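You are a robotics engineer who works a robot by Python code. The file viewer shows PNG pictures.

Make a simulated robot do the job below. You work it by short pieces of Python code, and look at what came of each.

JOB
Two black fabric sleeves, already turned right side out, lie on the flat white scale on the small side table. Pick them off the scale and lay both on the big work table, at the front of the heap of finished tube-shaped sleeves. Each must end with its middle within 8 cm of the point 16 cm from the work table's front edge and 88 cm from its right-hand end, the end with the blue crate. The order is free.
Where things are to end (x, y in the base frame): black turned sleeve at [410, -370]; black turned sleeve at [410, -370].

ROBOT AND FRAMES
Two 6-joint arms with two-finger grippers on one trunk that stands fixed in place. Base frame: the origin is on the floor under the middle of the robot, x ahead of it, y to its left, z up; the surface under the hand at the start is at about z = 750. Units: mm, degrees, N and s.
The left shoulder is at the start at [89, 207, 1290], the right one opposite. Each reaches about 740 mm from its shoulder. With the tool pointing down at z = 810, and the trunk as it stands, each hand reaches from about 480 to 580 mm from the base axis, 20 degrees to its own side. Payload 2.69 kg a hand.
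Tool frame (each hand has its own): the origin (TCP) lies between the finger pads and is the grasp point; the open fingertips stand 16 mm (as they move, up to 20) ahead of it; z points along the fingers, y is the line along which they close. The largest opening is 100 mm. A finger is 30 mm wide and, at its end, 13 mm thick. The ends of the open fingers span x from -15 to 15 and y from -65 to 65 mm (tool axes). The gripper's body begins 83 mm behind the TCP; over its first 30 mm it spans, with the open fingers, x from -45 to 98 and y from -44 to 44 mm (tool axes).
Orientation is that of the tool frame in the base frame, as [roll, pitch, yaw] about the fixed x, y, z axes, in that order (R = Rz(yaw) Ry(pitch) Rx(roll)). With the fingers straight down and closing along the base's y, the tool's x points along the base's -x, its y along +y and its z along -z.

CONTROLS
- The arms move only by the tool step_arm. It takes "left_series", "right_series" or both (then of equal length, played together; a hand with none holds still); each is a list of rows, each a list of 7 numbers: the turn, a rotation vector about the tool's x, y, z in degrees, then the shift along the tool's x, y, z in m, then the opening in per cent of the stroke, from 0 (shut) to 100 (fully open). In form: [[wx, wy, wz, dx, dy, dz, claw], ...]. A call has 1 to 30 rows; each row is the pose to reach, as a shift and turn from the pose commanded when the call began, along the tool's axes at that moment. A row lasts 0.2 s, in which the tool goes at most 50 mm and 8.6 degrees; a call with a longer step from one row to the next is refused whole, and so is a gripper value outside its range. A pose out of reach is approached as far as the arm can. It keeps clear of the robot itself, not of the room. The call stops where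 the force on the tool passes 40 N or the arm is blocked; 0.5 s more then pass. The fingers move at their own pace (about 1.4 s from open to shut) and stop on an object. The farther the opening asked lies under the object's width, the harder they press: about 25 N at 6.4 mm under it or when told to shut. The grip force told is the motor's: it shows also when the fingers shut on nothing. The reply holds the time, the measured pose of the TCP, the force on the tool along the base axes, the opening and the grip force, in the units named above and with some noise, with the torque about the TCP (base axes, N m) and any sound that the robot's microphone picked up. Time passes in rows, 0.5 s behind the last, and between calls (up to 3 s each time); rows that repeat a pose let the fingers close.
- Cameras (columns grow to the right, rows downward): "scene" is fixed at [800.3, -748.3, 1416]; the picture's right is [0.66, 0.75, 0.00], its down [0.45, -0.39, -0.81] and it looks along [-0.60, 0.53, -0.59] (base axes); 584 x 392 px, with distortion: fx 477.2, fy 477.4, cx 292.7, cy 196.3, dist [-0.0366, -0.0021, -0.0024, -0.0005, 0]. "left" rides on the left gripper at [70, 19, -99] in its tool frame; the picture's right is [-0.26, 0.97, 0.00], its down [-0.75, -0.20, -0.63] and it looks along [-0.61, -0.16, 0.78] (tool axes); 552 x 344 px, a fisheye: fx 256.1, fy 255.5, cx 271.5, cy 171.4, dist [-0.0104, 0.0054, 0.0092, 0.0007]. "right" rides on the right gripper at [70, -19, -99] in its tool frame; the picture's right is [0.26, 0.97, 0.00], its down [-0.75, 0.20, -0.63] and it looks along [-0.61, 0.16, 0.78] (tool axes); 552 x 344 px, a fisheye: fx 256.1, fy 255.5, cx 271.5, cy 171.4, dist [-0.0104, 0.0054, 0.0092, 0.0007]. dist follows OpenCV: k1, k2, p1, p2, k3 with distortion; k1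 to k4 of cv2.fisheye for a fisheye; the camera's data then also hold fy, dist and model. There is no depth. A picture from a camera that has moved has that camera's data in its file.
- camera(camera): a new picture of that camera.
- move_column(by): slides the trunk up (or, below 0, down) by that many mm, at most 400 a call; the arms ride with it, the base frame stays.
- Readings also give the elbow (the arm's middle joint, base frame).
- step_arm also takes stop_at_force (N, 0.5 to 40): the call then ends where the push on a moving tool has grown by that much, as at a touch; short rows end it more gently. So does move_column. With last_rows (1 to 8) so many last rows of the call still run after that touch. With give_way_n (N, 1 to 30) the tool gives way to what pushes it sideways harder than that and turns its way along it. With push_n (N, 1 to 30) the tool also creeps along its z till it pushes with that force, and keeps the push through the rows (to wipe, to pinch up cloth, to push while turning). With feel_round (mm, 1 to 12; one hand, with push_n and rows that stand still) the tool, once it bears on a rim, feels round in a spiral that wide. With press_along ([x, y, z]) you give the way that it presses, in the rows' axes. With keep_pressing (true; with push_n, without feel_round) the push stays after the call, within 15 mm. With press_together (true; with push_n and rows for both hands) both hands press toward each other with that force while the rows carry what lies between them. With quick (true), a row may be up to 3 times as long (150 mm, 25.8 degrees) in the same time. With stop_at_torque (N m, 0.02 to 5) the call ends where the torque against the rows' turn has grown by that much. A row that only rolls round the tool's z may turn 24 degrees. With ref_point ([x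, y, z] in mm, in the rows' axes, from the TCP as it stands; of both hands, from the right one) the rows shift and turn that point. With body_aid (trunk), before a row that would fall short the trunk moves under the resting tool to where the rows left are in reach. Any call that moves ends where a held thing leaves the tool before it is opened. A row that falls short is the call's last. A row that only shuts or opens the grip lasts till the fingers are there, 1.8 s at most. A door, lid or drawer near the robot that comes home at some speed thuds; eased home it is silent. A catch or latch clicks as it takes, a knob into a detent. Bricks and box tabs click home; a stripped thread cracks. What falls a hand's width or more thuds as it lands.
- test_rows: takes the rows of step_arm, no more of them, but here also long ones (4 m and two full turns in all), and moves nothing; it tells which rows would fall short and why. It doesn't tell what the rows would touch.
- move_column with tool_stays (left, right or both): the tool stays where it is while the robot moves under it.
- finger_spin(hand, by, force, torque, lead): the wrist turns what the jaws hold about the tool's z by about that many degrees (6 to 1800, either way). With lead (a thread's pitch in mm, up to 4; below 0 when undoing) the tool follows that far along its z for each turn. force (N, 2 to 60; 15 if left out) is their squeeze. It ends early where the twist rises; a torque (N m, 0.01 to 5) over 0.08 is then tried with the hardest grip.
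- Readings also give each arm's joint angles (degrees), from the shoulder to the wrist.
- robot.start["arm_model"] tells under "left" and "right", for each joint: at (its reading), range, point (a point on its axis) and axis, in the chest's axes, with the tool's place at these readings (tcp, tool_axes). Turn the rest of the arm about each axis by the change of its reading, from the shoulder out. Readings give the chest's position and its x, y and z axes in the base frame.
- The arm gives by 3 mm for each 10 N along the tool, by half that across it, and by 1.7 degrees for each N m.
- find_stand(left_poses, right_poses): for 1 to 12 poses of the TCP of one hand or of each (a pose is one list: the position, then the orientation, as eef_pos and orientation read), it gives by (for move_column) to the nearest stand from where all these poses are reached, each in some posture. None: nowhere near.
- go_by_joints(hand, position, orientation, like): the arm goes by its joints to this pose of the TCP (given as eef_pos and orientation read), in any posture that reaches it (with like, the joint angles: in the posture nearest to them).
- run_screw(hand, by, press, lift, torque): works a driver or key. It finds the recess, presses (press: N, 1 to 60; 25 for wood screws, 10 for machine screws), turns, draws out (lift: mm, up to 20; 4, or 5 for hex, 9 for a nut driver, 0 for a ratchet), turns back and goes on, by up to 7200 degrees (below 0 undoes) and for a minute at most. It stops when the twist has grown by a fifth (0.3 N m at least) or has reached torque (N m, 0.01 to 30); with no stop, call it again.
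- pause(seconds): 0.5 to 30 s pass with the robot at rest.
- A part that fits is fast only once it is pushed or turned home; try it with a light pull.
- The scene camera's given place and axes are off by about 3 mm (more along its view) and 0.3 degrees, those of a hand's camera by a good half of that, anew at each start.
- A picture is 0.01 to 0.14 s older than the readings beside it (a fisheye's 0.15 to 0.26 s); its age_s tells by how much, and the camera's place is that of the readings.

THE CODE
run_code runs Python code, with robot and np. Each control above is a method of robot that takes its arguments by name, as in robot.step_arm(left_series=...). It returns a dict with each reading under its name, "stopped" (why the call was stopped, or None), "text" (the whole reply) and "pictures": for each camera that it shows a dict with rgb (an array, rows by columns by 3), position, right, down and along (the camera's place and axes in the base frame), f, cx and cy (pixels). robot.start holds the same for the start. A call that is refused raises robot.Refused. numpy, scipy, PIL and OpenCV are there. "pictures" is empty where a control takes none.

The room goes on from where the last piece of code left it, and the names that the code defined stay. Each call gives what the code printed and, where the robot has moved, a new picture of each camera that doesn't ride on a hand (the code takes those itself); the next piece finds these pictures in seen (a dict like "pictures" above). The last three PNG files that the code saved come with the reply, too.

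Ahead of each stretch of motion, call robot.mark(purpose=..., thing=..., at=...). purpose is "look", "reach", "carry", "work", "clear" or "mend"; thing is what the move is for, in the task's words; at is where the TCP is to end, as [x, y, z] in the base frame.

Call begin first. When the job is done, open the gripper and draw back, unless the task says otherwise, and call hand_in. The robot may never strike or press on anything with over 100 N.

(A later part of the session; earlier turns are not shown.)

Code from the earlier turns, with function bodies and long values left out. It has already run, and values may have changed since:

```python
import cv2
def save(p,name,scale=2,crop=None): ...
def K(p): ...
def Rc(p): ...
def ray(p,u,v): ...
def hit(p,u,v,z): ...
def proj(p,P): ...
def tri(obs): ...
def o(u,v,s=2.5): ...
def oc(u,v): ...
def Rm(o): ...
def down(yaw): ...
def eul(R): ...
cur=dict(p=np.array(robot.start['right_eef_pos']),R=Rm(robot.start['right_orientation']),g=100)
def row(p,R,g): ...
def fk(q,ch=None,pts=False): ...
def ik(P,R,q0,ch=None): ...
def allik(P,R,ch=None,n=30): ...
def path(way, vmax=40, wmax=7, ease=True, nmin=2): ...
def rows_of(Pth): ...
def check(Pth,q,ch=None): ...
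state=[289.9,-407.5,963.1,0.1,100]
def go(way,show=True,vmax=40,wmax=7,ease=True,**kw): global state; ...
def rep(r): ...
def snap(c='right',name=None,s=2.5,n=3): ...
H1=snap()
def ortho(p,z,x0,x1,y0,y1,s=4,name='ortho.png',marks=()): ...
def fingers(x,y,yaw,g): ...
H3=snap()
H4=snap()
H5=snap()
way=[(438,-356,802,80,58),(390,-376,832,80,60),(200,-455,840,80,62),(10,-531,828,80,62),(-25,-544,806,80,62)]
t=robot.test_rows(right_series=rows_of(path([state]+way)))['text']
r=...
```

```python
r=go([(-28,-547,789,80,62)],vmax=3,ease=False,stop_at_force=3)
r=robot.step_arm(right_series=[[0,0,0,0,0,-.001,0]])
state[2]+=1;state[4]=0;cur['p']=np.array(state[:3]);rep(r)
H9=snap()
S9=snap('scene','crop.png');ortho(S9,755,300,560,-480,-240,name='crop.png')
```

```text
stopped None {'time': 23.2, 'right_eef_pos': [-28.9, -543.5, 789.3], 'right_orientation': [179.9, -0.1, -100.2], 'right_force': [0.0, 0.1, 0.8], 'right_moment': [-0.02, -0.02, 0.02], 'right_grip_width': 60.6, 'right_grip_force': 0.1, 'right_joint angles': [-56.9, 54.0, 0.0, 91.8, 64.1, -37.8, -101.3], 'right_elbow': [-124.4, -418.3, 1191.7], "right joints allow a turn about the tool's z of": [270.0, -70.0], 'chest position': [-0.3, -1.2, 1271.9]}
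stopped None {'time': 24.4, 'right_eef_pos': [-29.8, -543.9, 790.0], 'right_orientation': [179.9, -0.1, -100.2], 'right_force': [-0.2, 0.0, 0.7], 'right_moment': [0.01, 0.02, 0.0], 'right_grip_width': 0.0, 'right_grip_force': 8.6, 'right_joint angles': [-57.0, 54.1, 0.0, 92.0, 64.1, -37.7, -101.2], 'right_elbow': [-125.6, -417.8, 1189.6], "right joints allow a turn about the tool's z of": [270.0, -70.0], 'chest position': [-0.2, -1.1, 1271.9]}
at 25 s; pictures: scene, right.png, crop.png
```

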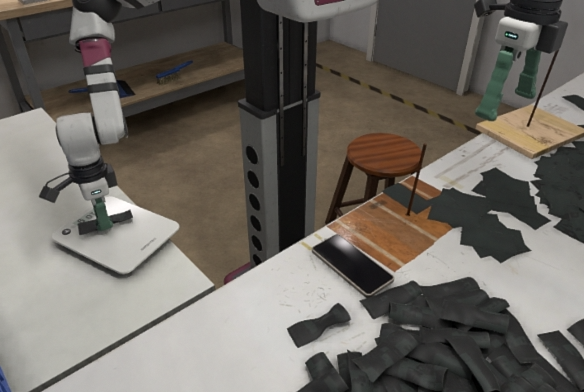

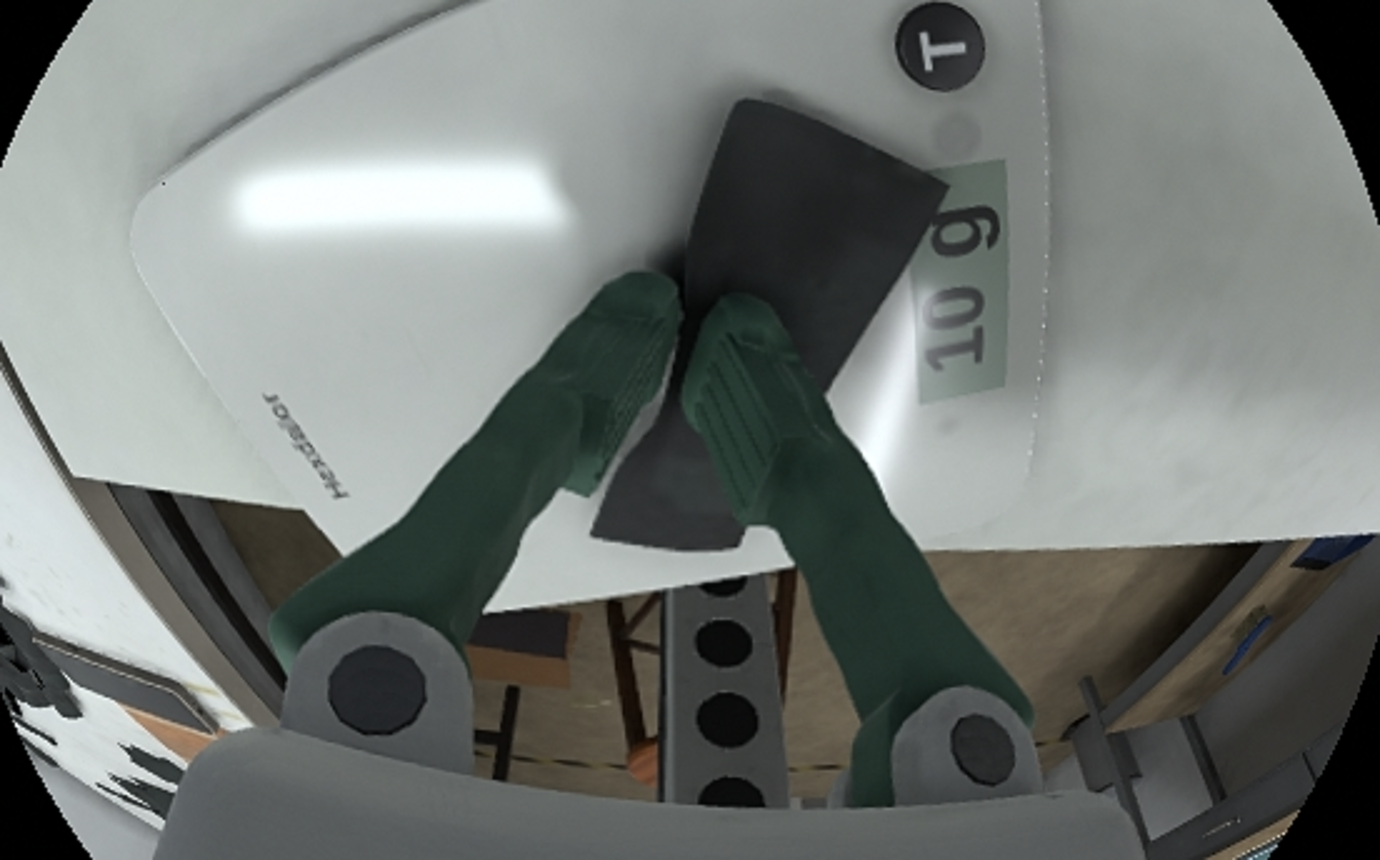

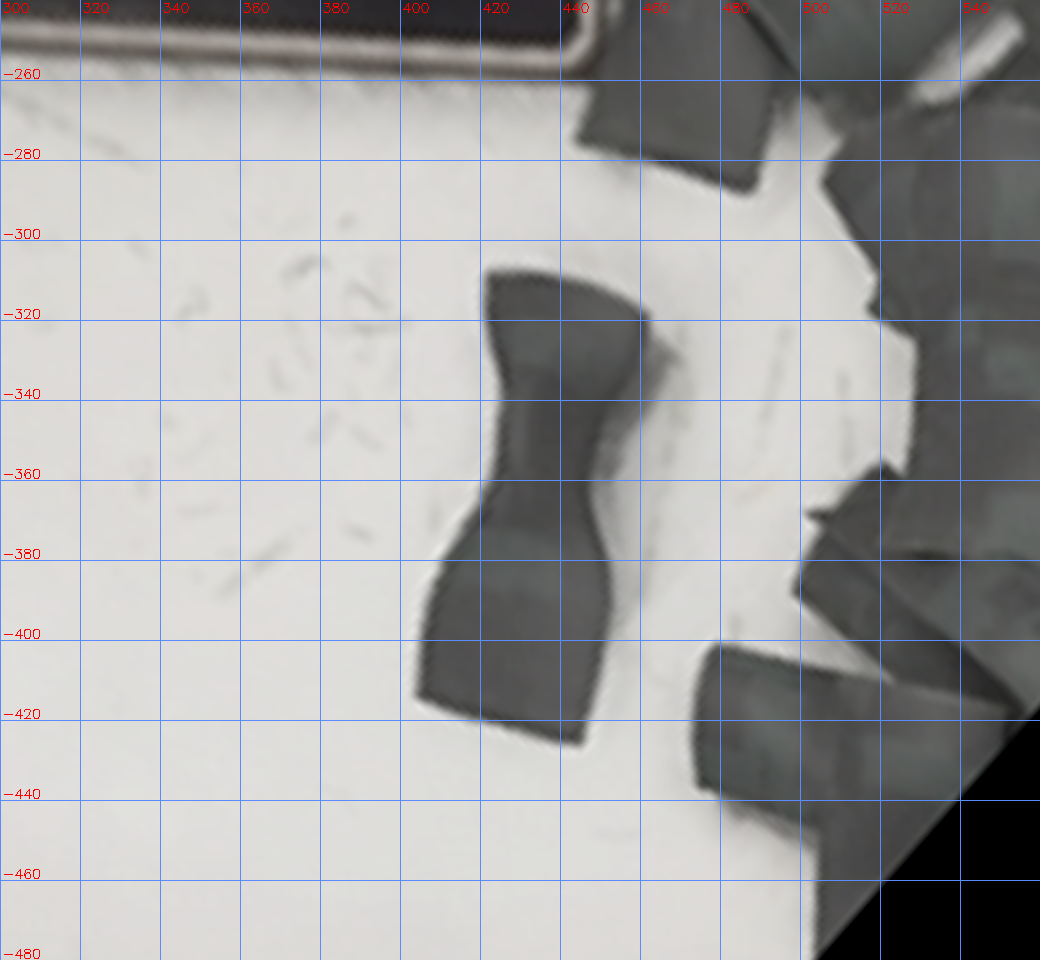

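```python
C=np.array([hit(H9,*o(*q),775) for q in [(738,100),(950,186),(742,546),(590,535),(686,280),(830,388)]]);print(C,C[:4].mean(0),H9['position'])
robot.mark(purpose='mend',thing='black turned sleeve (second, on the scale)',at=[-42,-544,788])
r=go([(-29,-547,801,80,0),(-35,-545.5,805,80,40),(-41,-544,805,80,64)],vmax=8)
H10=snap(n=4);print(H10['position'])
ortho(H10,775,-140,110,-640,-420,marks=fingers(*r['right_eef_pos'][:2],80,64))
```

```text
[[ -33.9 -598.   775. ]
 [ -76.8 -588.   775. ]
 [ -50.5 -483.4  775. ]
 [  -8.8 -484.5  775. ]
 [ -28.  -561.3  775. ]
 [ -62.4 -538.   775. ]] [ -42.5 -538.5  775. ] [ -21.9 -616.1  889.3]
stopped None {'time': 26.3, 'right_eef_pos': [-41.2, -541.7, 803.4], 'right_orientation': [179.8, -0.1, -100.2], 'right_force': [0.0, -0.6, 0.3], 'right_moment': [-0.01, -0.02, 0.02], 'right_grip_width': 64.4, 'right_grip_force': 0.2, 'right_joint angles': [-61.5, 56.4, 0.0, 94.9, 65.2, -34.8, -100.1], 'right_elbow': [-125.3, -420.5, 1211.9], "right joints allow a turn about the tool's z of": [270.0, -70.0], 'chest position': [-0.1, -1.2, 1271.9]}
[ -35.  -614.9  904. ]
at 26 s; pictures: scene, right.png, ortho.png
```

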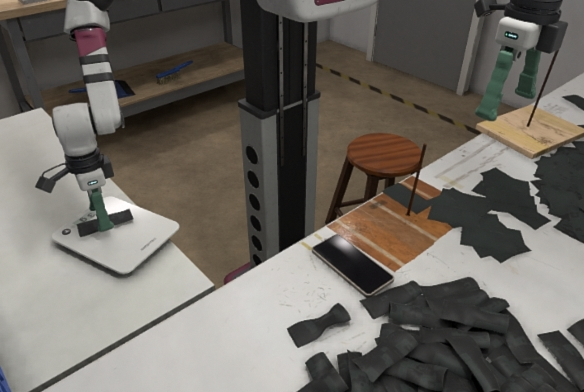

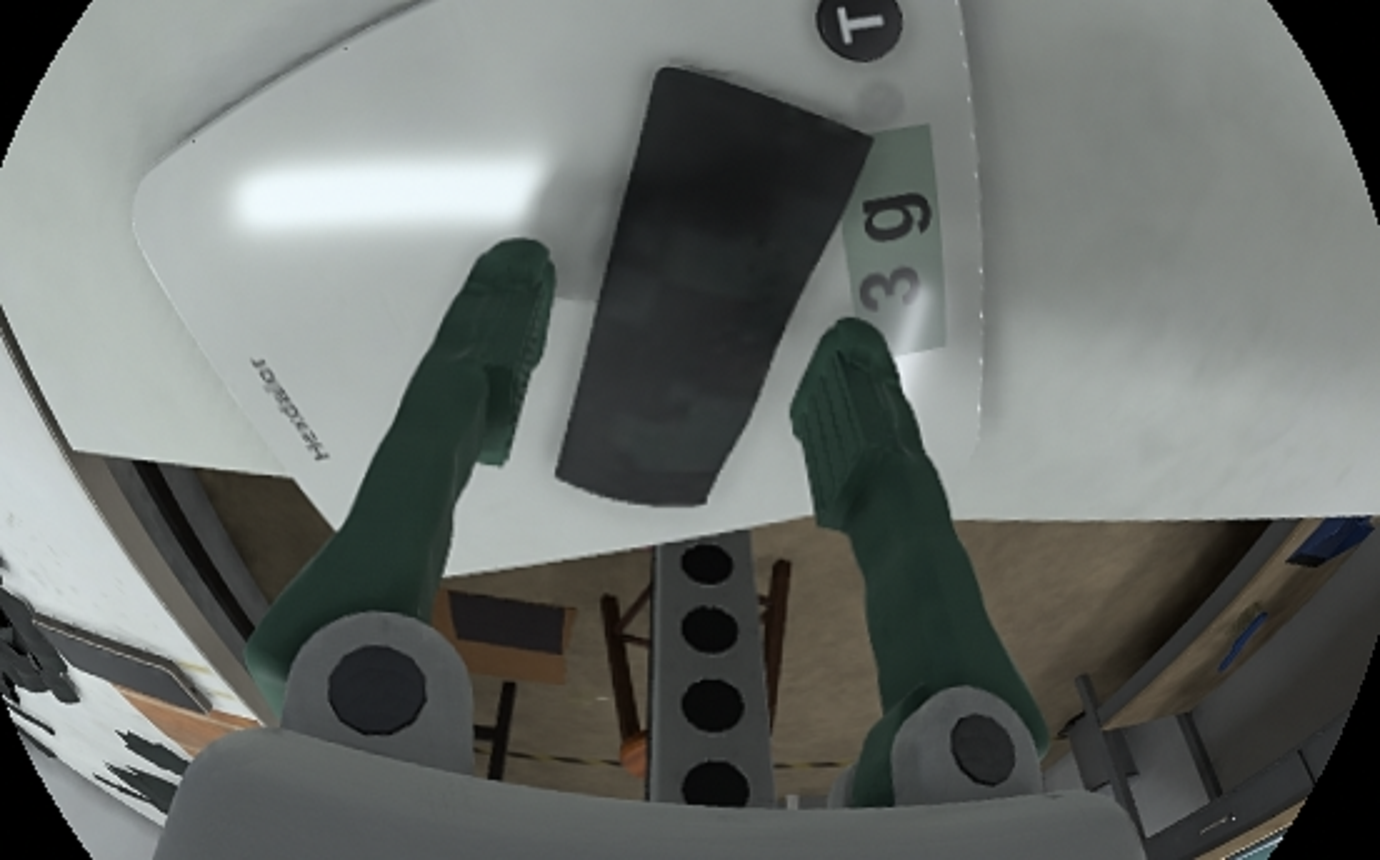

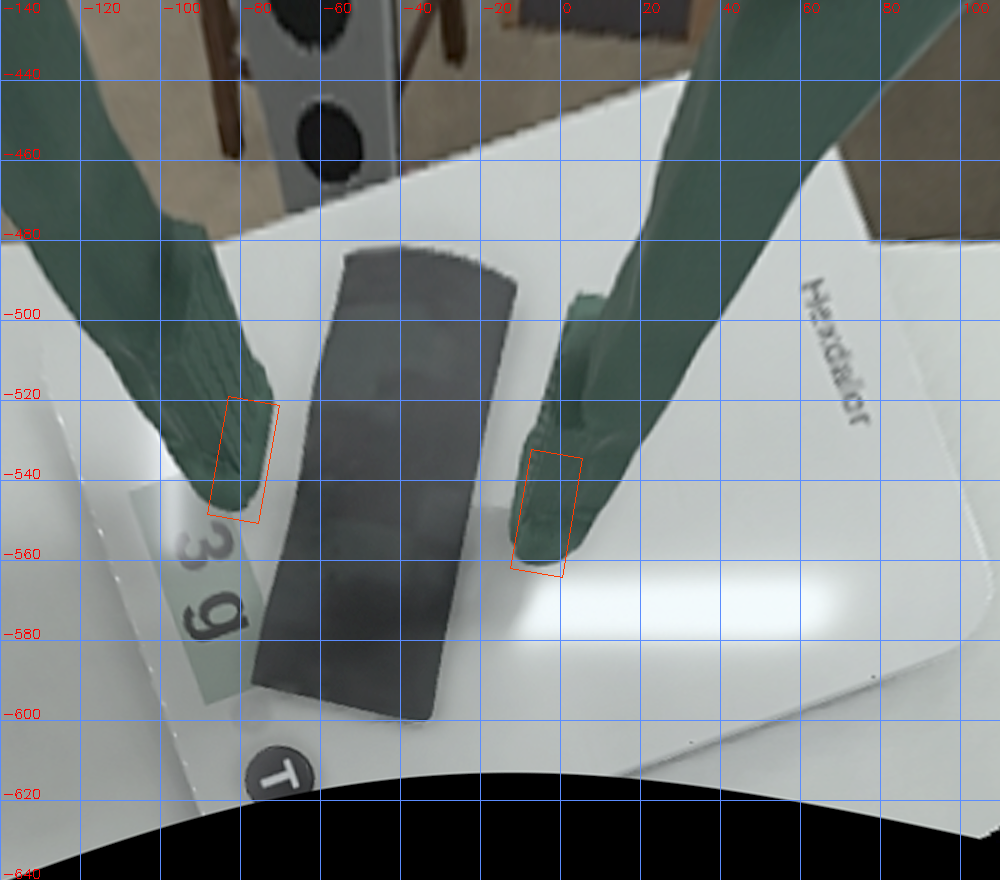

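```python
r=go([(-42.5,-543.5,796,79.5,64),(-42.5,-543.5,780,79.5,64)],vmax=2,ease=False,stop_at_force=3)
H11=snap(n=4);print(H11['position'])
```

```text
stopped stopped in row 11 (right hand): the force on the tool changed by as much as was asked; the commanded pose now lies on the row's line, as far along as the tool got {'time': 29.0, 'right_eef_pos': [-43.0, -539.8, 788.6], 'right_orientation': [180.0, -0.1, -100.6], 'right_force': [0.8, 0.0, -0.1], 'right_moment': [-0.03, -0.06, -0.02], 'right_grip_width': 64.4, 'right_grip_force': 0.4, 'right_joint angles': [-58.1, 52.9, 0.0, 91.2, 64.5, -36.3, -102.9], 'right_elbow': [-128.1, -413.0, 1188.8], "right joints allow a turn about the tool's z of": [270.0, -70.0], 'chest position': [-0.3, -1.4, 1271.9]}
[ -37.6 -612.5  886.9]
at 29 s; pictures: scene, right.png
```

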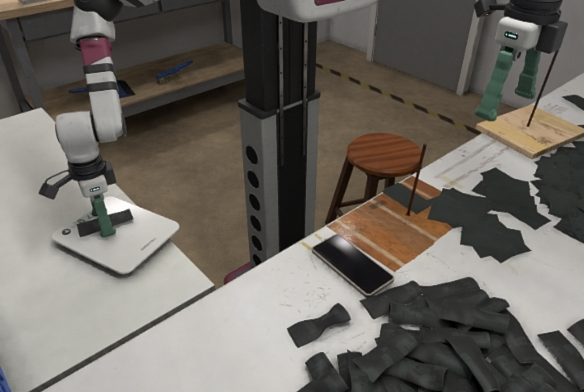

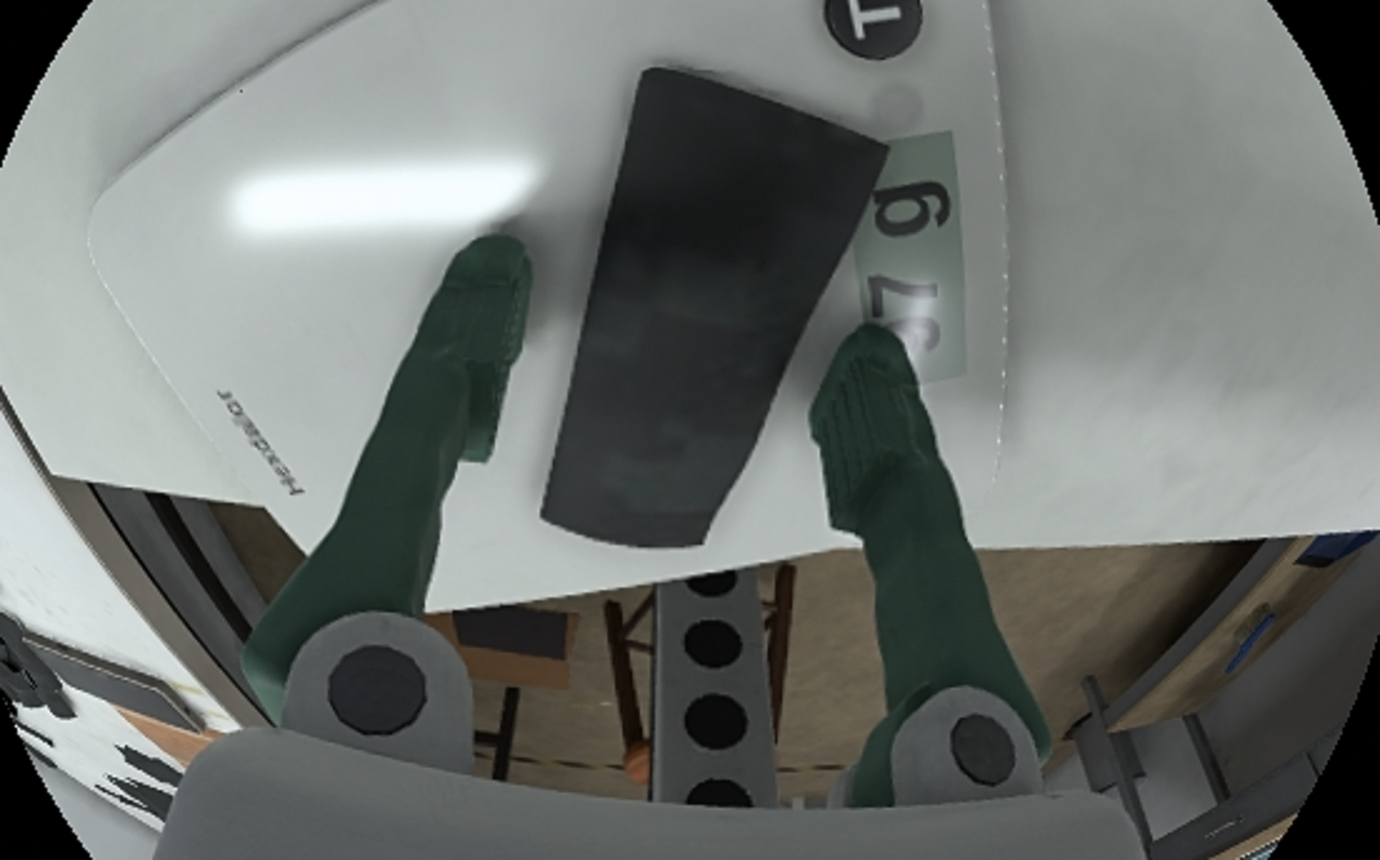

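```python
state[:3]=[-42.5,-543.5,787.5];cur['p']=np.array(state[:3])
r=robot.step_arm(right_series=[[0,0,0,0,0,0,0]]);state[4]=0;rep(r)
H12=snap(n=4)
```

```text
stopped None {'time': 31.2, 'right_eef_pos': [-42.7, -540.2, 788.3], 'right_orientation': [179.9, -0.1, -100.6], 'right_force': [-0.7, 1.3, -0.7], 'right_mean force': [0.04, -0.06, 0.26], 'right_moment': [0.0, -0.02, -0.01], 'right_grip_width': 2.6, 'right_grip_force': 24.0, 'right_joint angles': [-57.8, 52.9, 0.0, 90.9, 64.8, -36.5, -103.2], 'right_elbow': [-130.1, -414.1, 1191.0], "right joints allow a turn about the tool's z of": [270.0, -70.0], 'chest position': [-0.3, -0.8, 1271.9]}
at 33 s; pictures: scene, right.png
```

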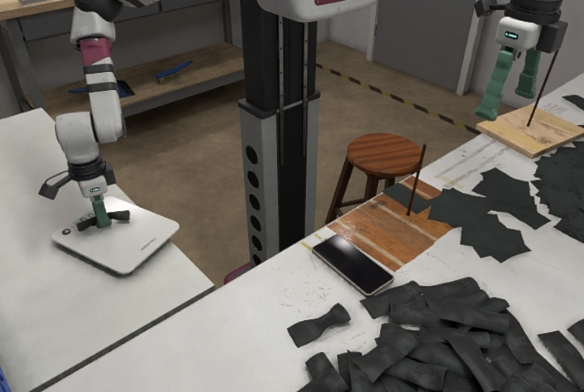

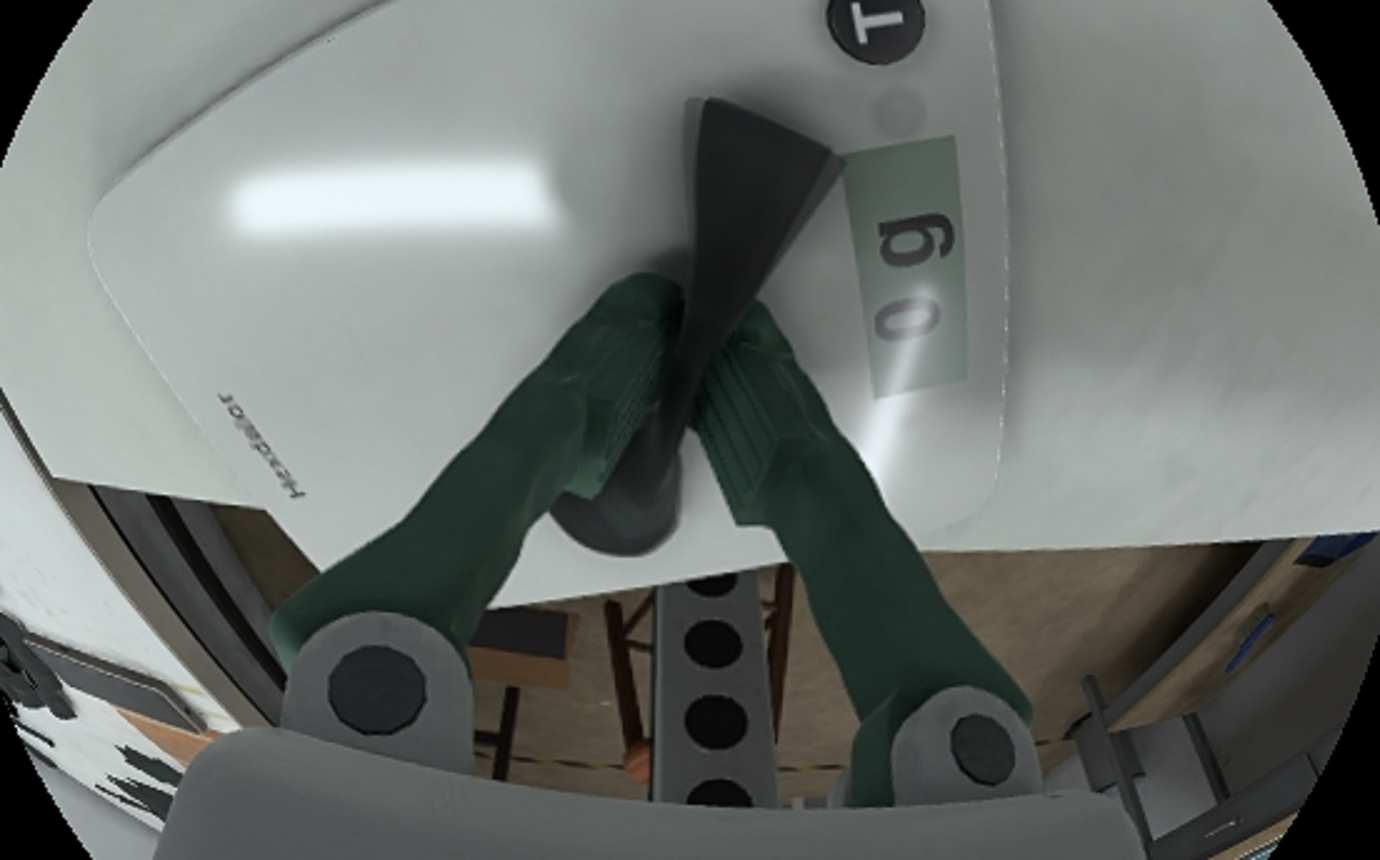

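```python
way=[(-38,-542,810,79.5,0),(10,-525,829,79.5,0),(190,-440,842,80,0),(345,-368,824,80,0),(375,-355,782,80,0)]
t=robot.test_rows(right_series=rows_of(path([state]+way)))['text'];print(t)
if 'every row' in t:
    robot.mark(purpose='carry',thing='black turned sleeve (second)',at=[375,-355,771])
    r=go(way)
    H13=snap()
    ortho(H13,755,300,560,-480,-240,marks=fingers(*r['right_eef_pos'][:2],80,52))
```

```text
every row is in reach
stopped None {'time': 39.6, 'right_eef_pos': [374.7, -351.3, 781.9], 'right_orientation': [179.8, -0.1, -100.1], 'right_force': [0.6, -0.5, 0.5], 'right_moment': [-0.02, 0.0, 0.03], 'right_grip_width': 2.3, 'right_grip_force': 24.8, 'right_joint angles': [7.7, 16.2, 0.0, 85.5, 16.1, -93.2, -78.9], 'right_elbow': [138.0, -290.2, 1004.9], "right joints allow a turn about the tool's z of": [250.0, -90.0], 'chest position': [-0.2, -1.2, 1271.9]}
at 40 s; pictures: scene, right.png, ortho.png
```

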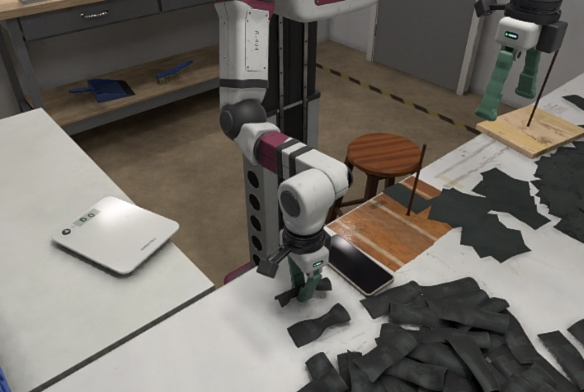

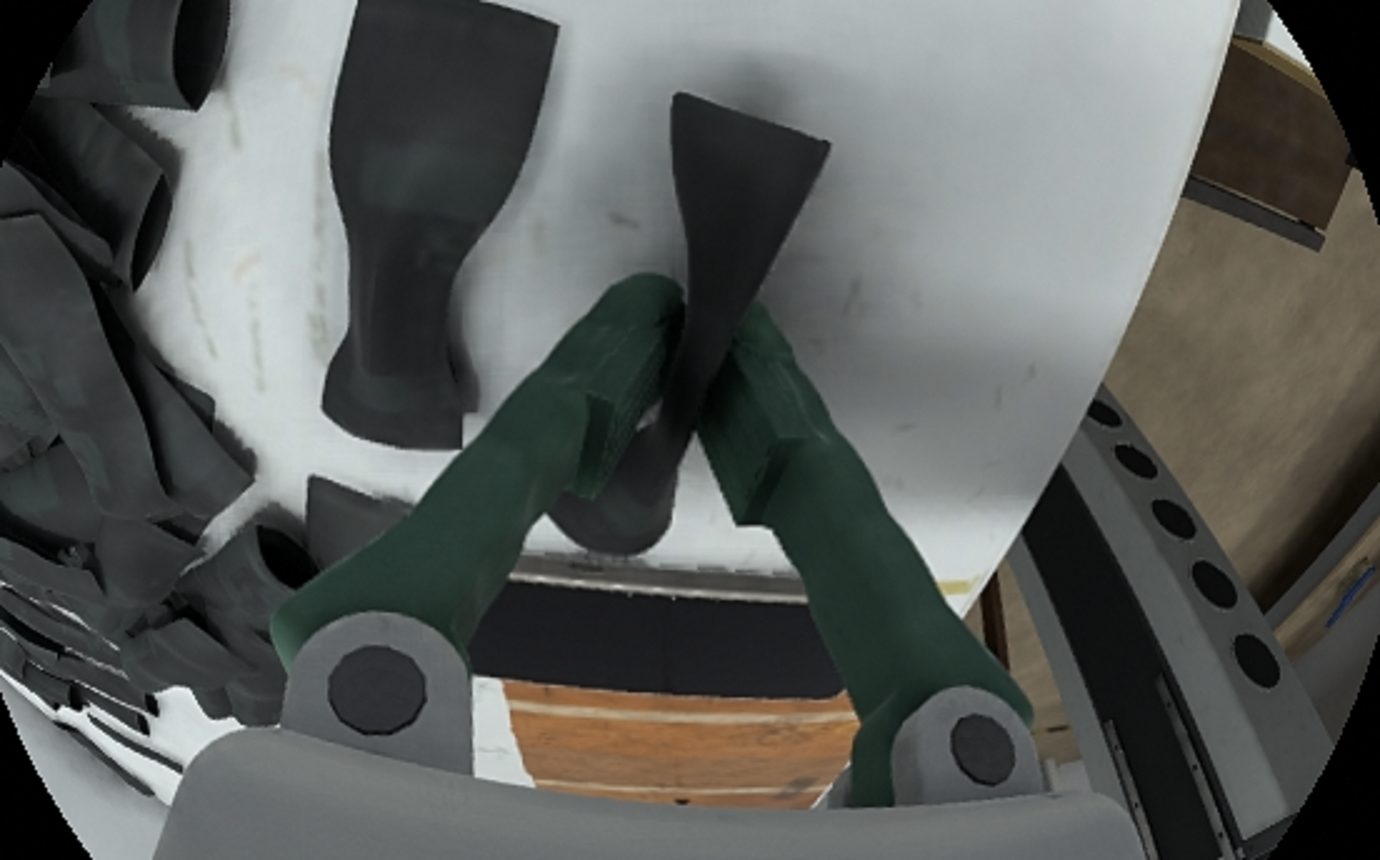

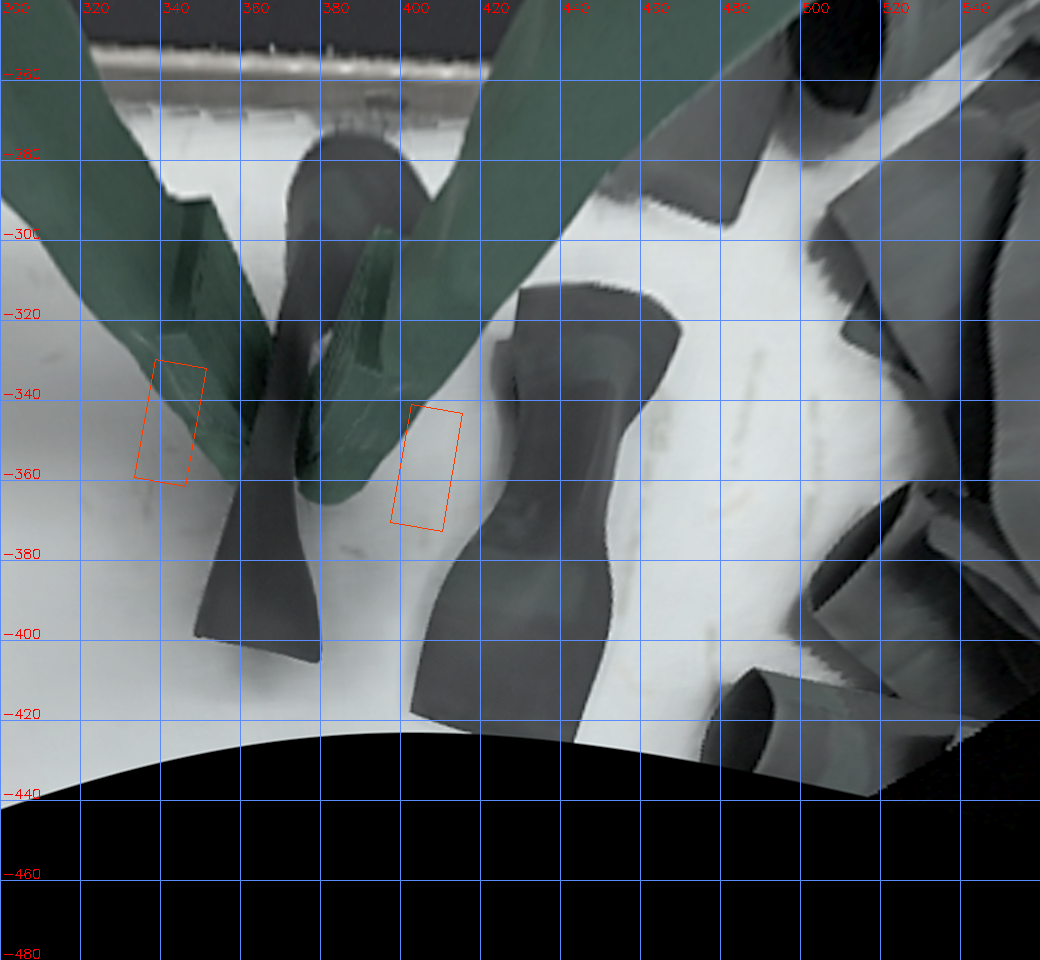

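```python
r=go([(377,-359,770,80,0)],vmax=3,ease=False,stop_at_force=3)
robot.mark(purpose='clear',thing='black turned sleeve (second)',at=[335,-385,900])
r=robot.step_arm(right_series=[[0,0,0,0,0,0,53]]);state[4]=53;rep(r)
H14=snap(n=4)
```

```text
stopped None {'time': 41.4, 'right_eef_pos': [375.7, -357.2, 769.8], 'right_orientation': [179.7, 0.0, -100.1], 'right_force': [0.1, 0.6, -0.8], 'right_moment': [0.01, -0.01, -0.02], 'right_grip_width': 2.3, 'right_grip_force': 24.5, 'right_joint angles': [8.4, 16.6, 0.0, 81.3, 16.6, -89.9, -79.9], 'right_elbow': [142.4, -291.4, 1002.1], "right joints allow a turn about the tool's z of": [250.0, -90.0], 'chest position': [-0.0, -1.1, 1271.9]}
stopped None {'time': 42.9, 'right_eef_pos': [375.4, -357.2, 769.7], 'right_orientation': [179.8, 0.0, -100.1], 'right_force': [-0.3, 0.0, 0.7], 'right_mean force': [-0.16, 0.15, 0.14], 'right_moment': [-0.01, -0.02, 0.01], 'right_grip_width': 53.2, 'right_grip_force': 0.1, 'right_joint angles': [8.3, 16.6, 0.0, 81.4, 16.5, -89.8, -79.9], 'right_elbow': [142.4, -291.4, 1002.1], "right joints allow a turn about the tool's z of": [250.0, -90.0], 'chest position': [-0.0, -1.1, 1271.9]}
at 43 s; pictures: scene, right.png
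```

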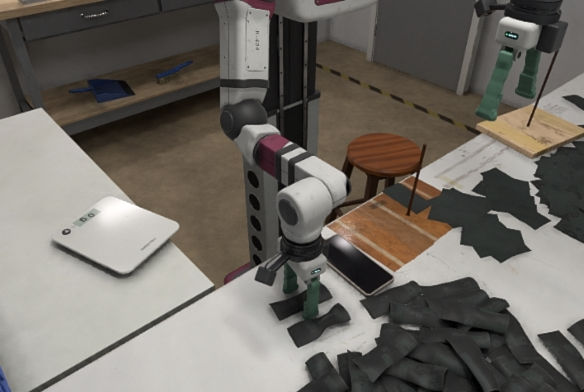

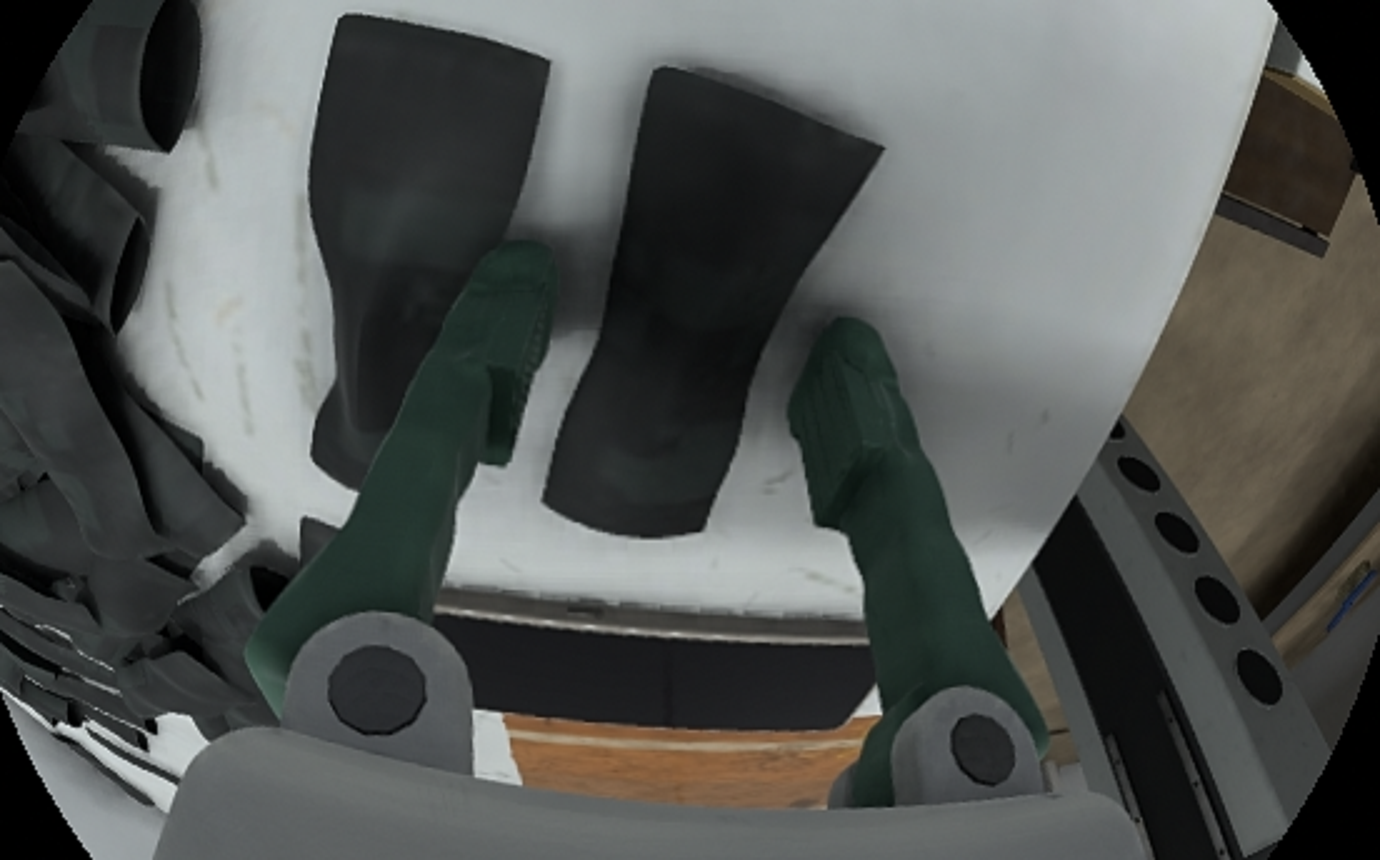

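```python
way=[(376,-359,812,80,53),(335,-385,900,80,100)]
t=robot.test_rows(right_series=rows_of(path([state]+way,vmax=30)))['text'];print(t)
if 'every row' in t:
    r=go(way,vmax=30)
    SF=snap('scene',n=5);HF=snap()
    ortho(SF,755,300,560,-480,-240,marks=[[(410+80*np.cos(a),-370+80*np.sin(a)) for a in np.linspace(0,6.28,60)]])
    g=SF['rgb'].mean(2)<90
    n,lab,st,ce=cv2.connectedComponentsWithStats(g.astype(np.uint8))
    for P in ([433,-367,755],[375,-357,755]):
        u,v=proj(SF,P).round().astype(int);k=lab[v,u];c=hit(SF,*ce[k],755);print(st[k],c,np.hypot(c[0]-410,c[1]+370))
```

```text
every row is in reach
stopped None {'time': 44.7, 'right_eef_pos': [336.9, -382.2, 899.5], 'right_orientation': [179.9, 0.0, -100.2], 'right_force': [0.7, 0.6, 0.3], 'right_moment': [0.02, -0.01, -0.01], 'right_grip_width': 99.4, 'right_grip_force': 0.1, 'right_joint angles': [0.2, 34.7, 0.0, 117.6, 38.1, -112.6, -63.2], 'right_elbow': [100.8, -375.8, 1032.7], "right joints allow a turn about the tool's z of": [230.0, -100.0], 'chest position': [-0.0, -1.1, 1271.9]}
[ 287  303   63   45 1194] [ 435.  -370.1  755. ] 24.98686099881482
[ 269  283   63   38 1001] [ 375.5 -356.2  755. ] 37.10362339402027
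at 45 s; pictures: scene, scene.png, right.png, ortho.png
```

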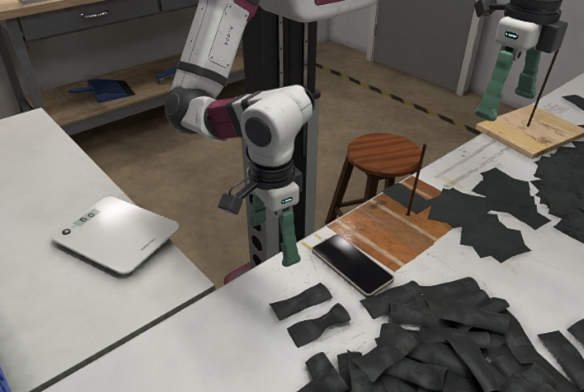

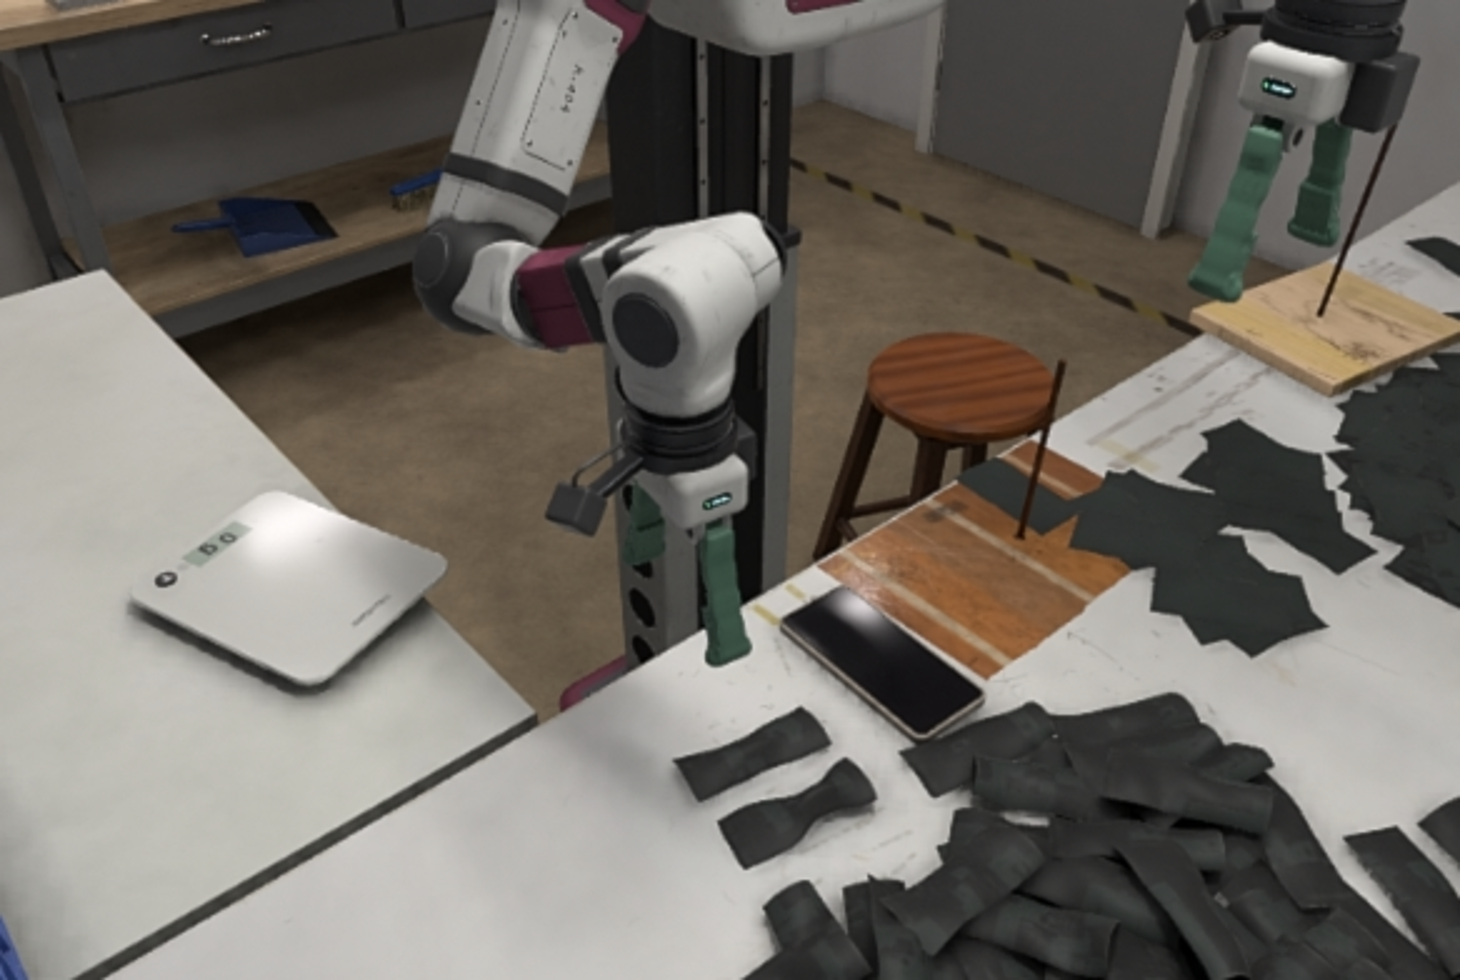

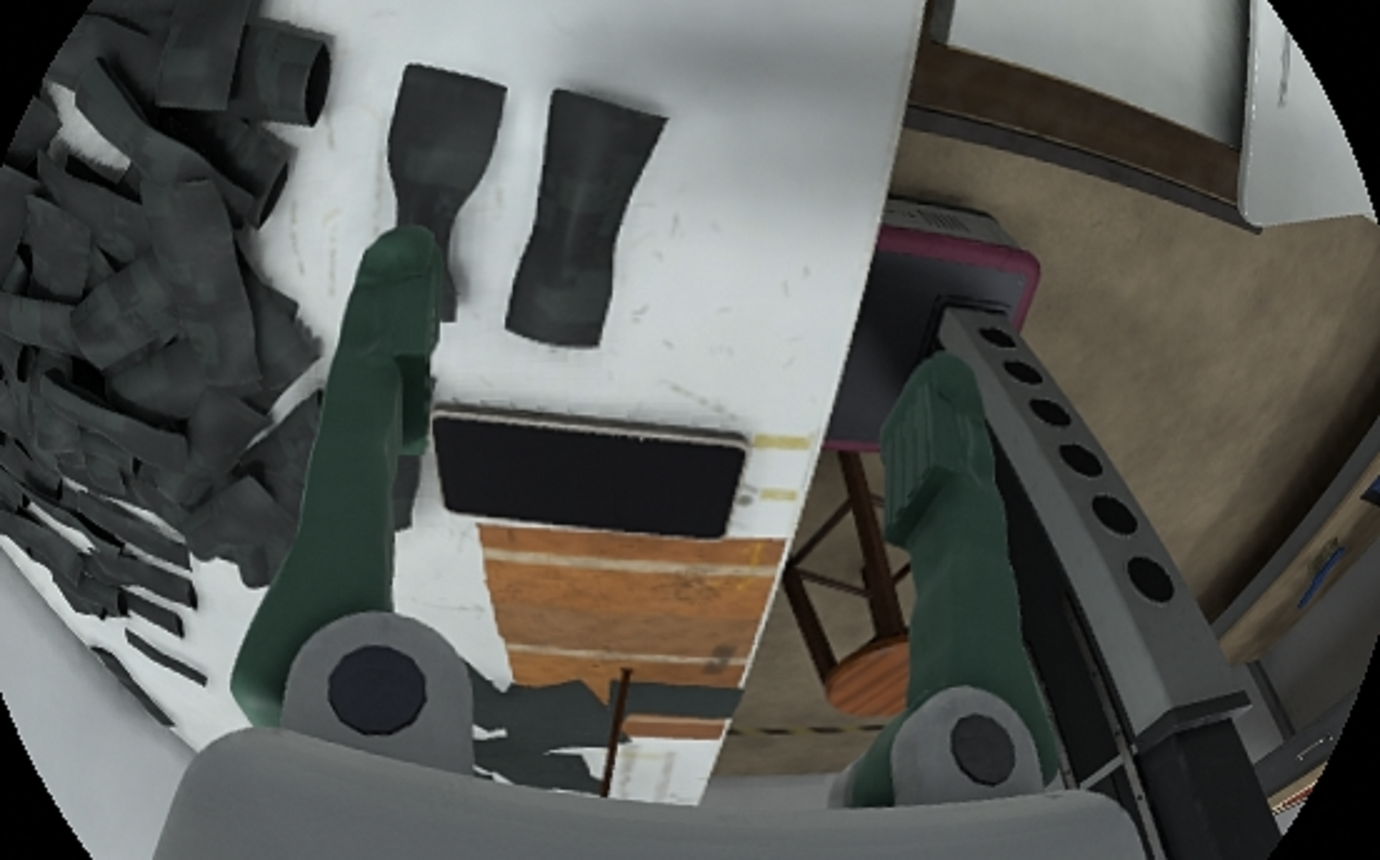

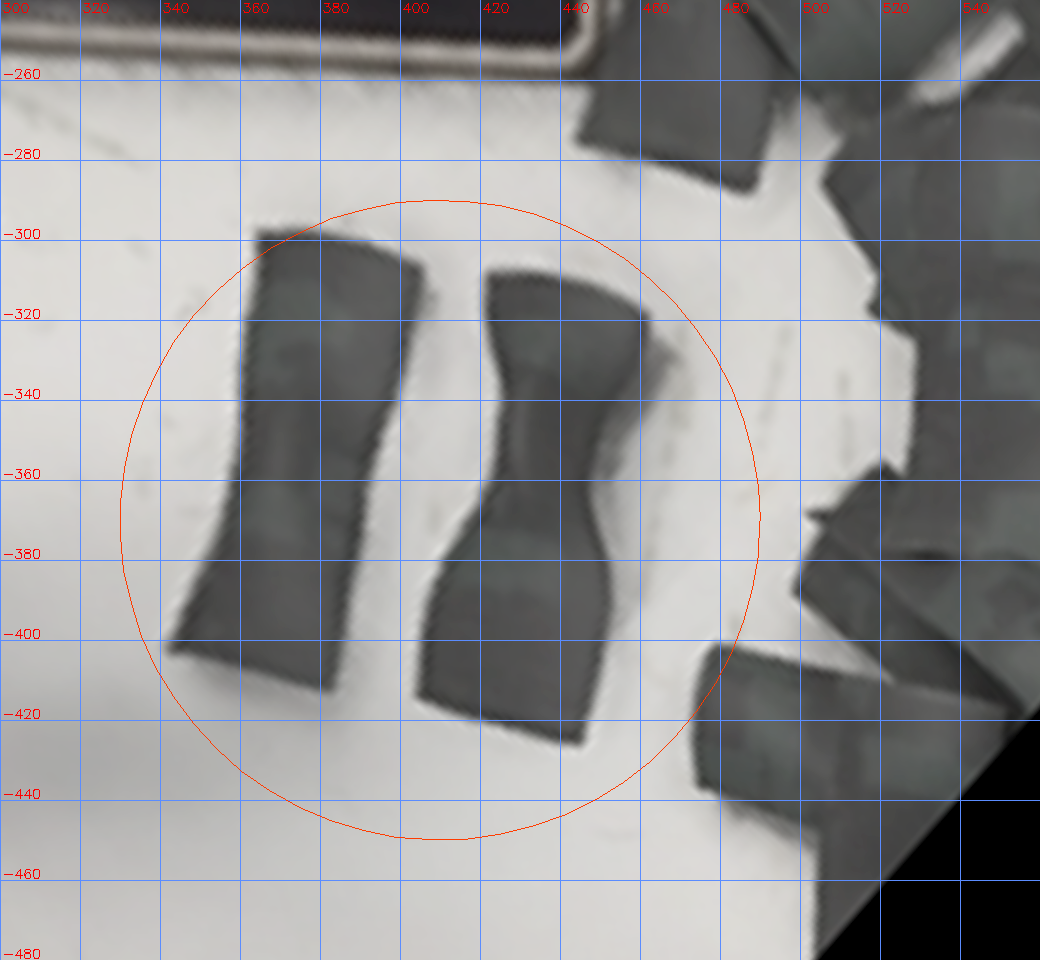

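Request:
hand_in()

```text
Handed in.
```

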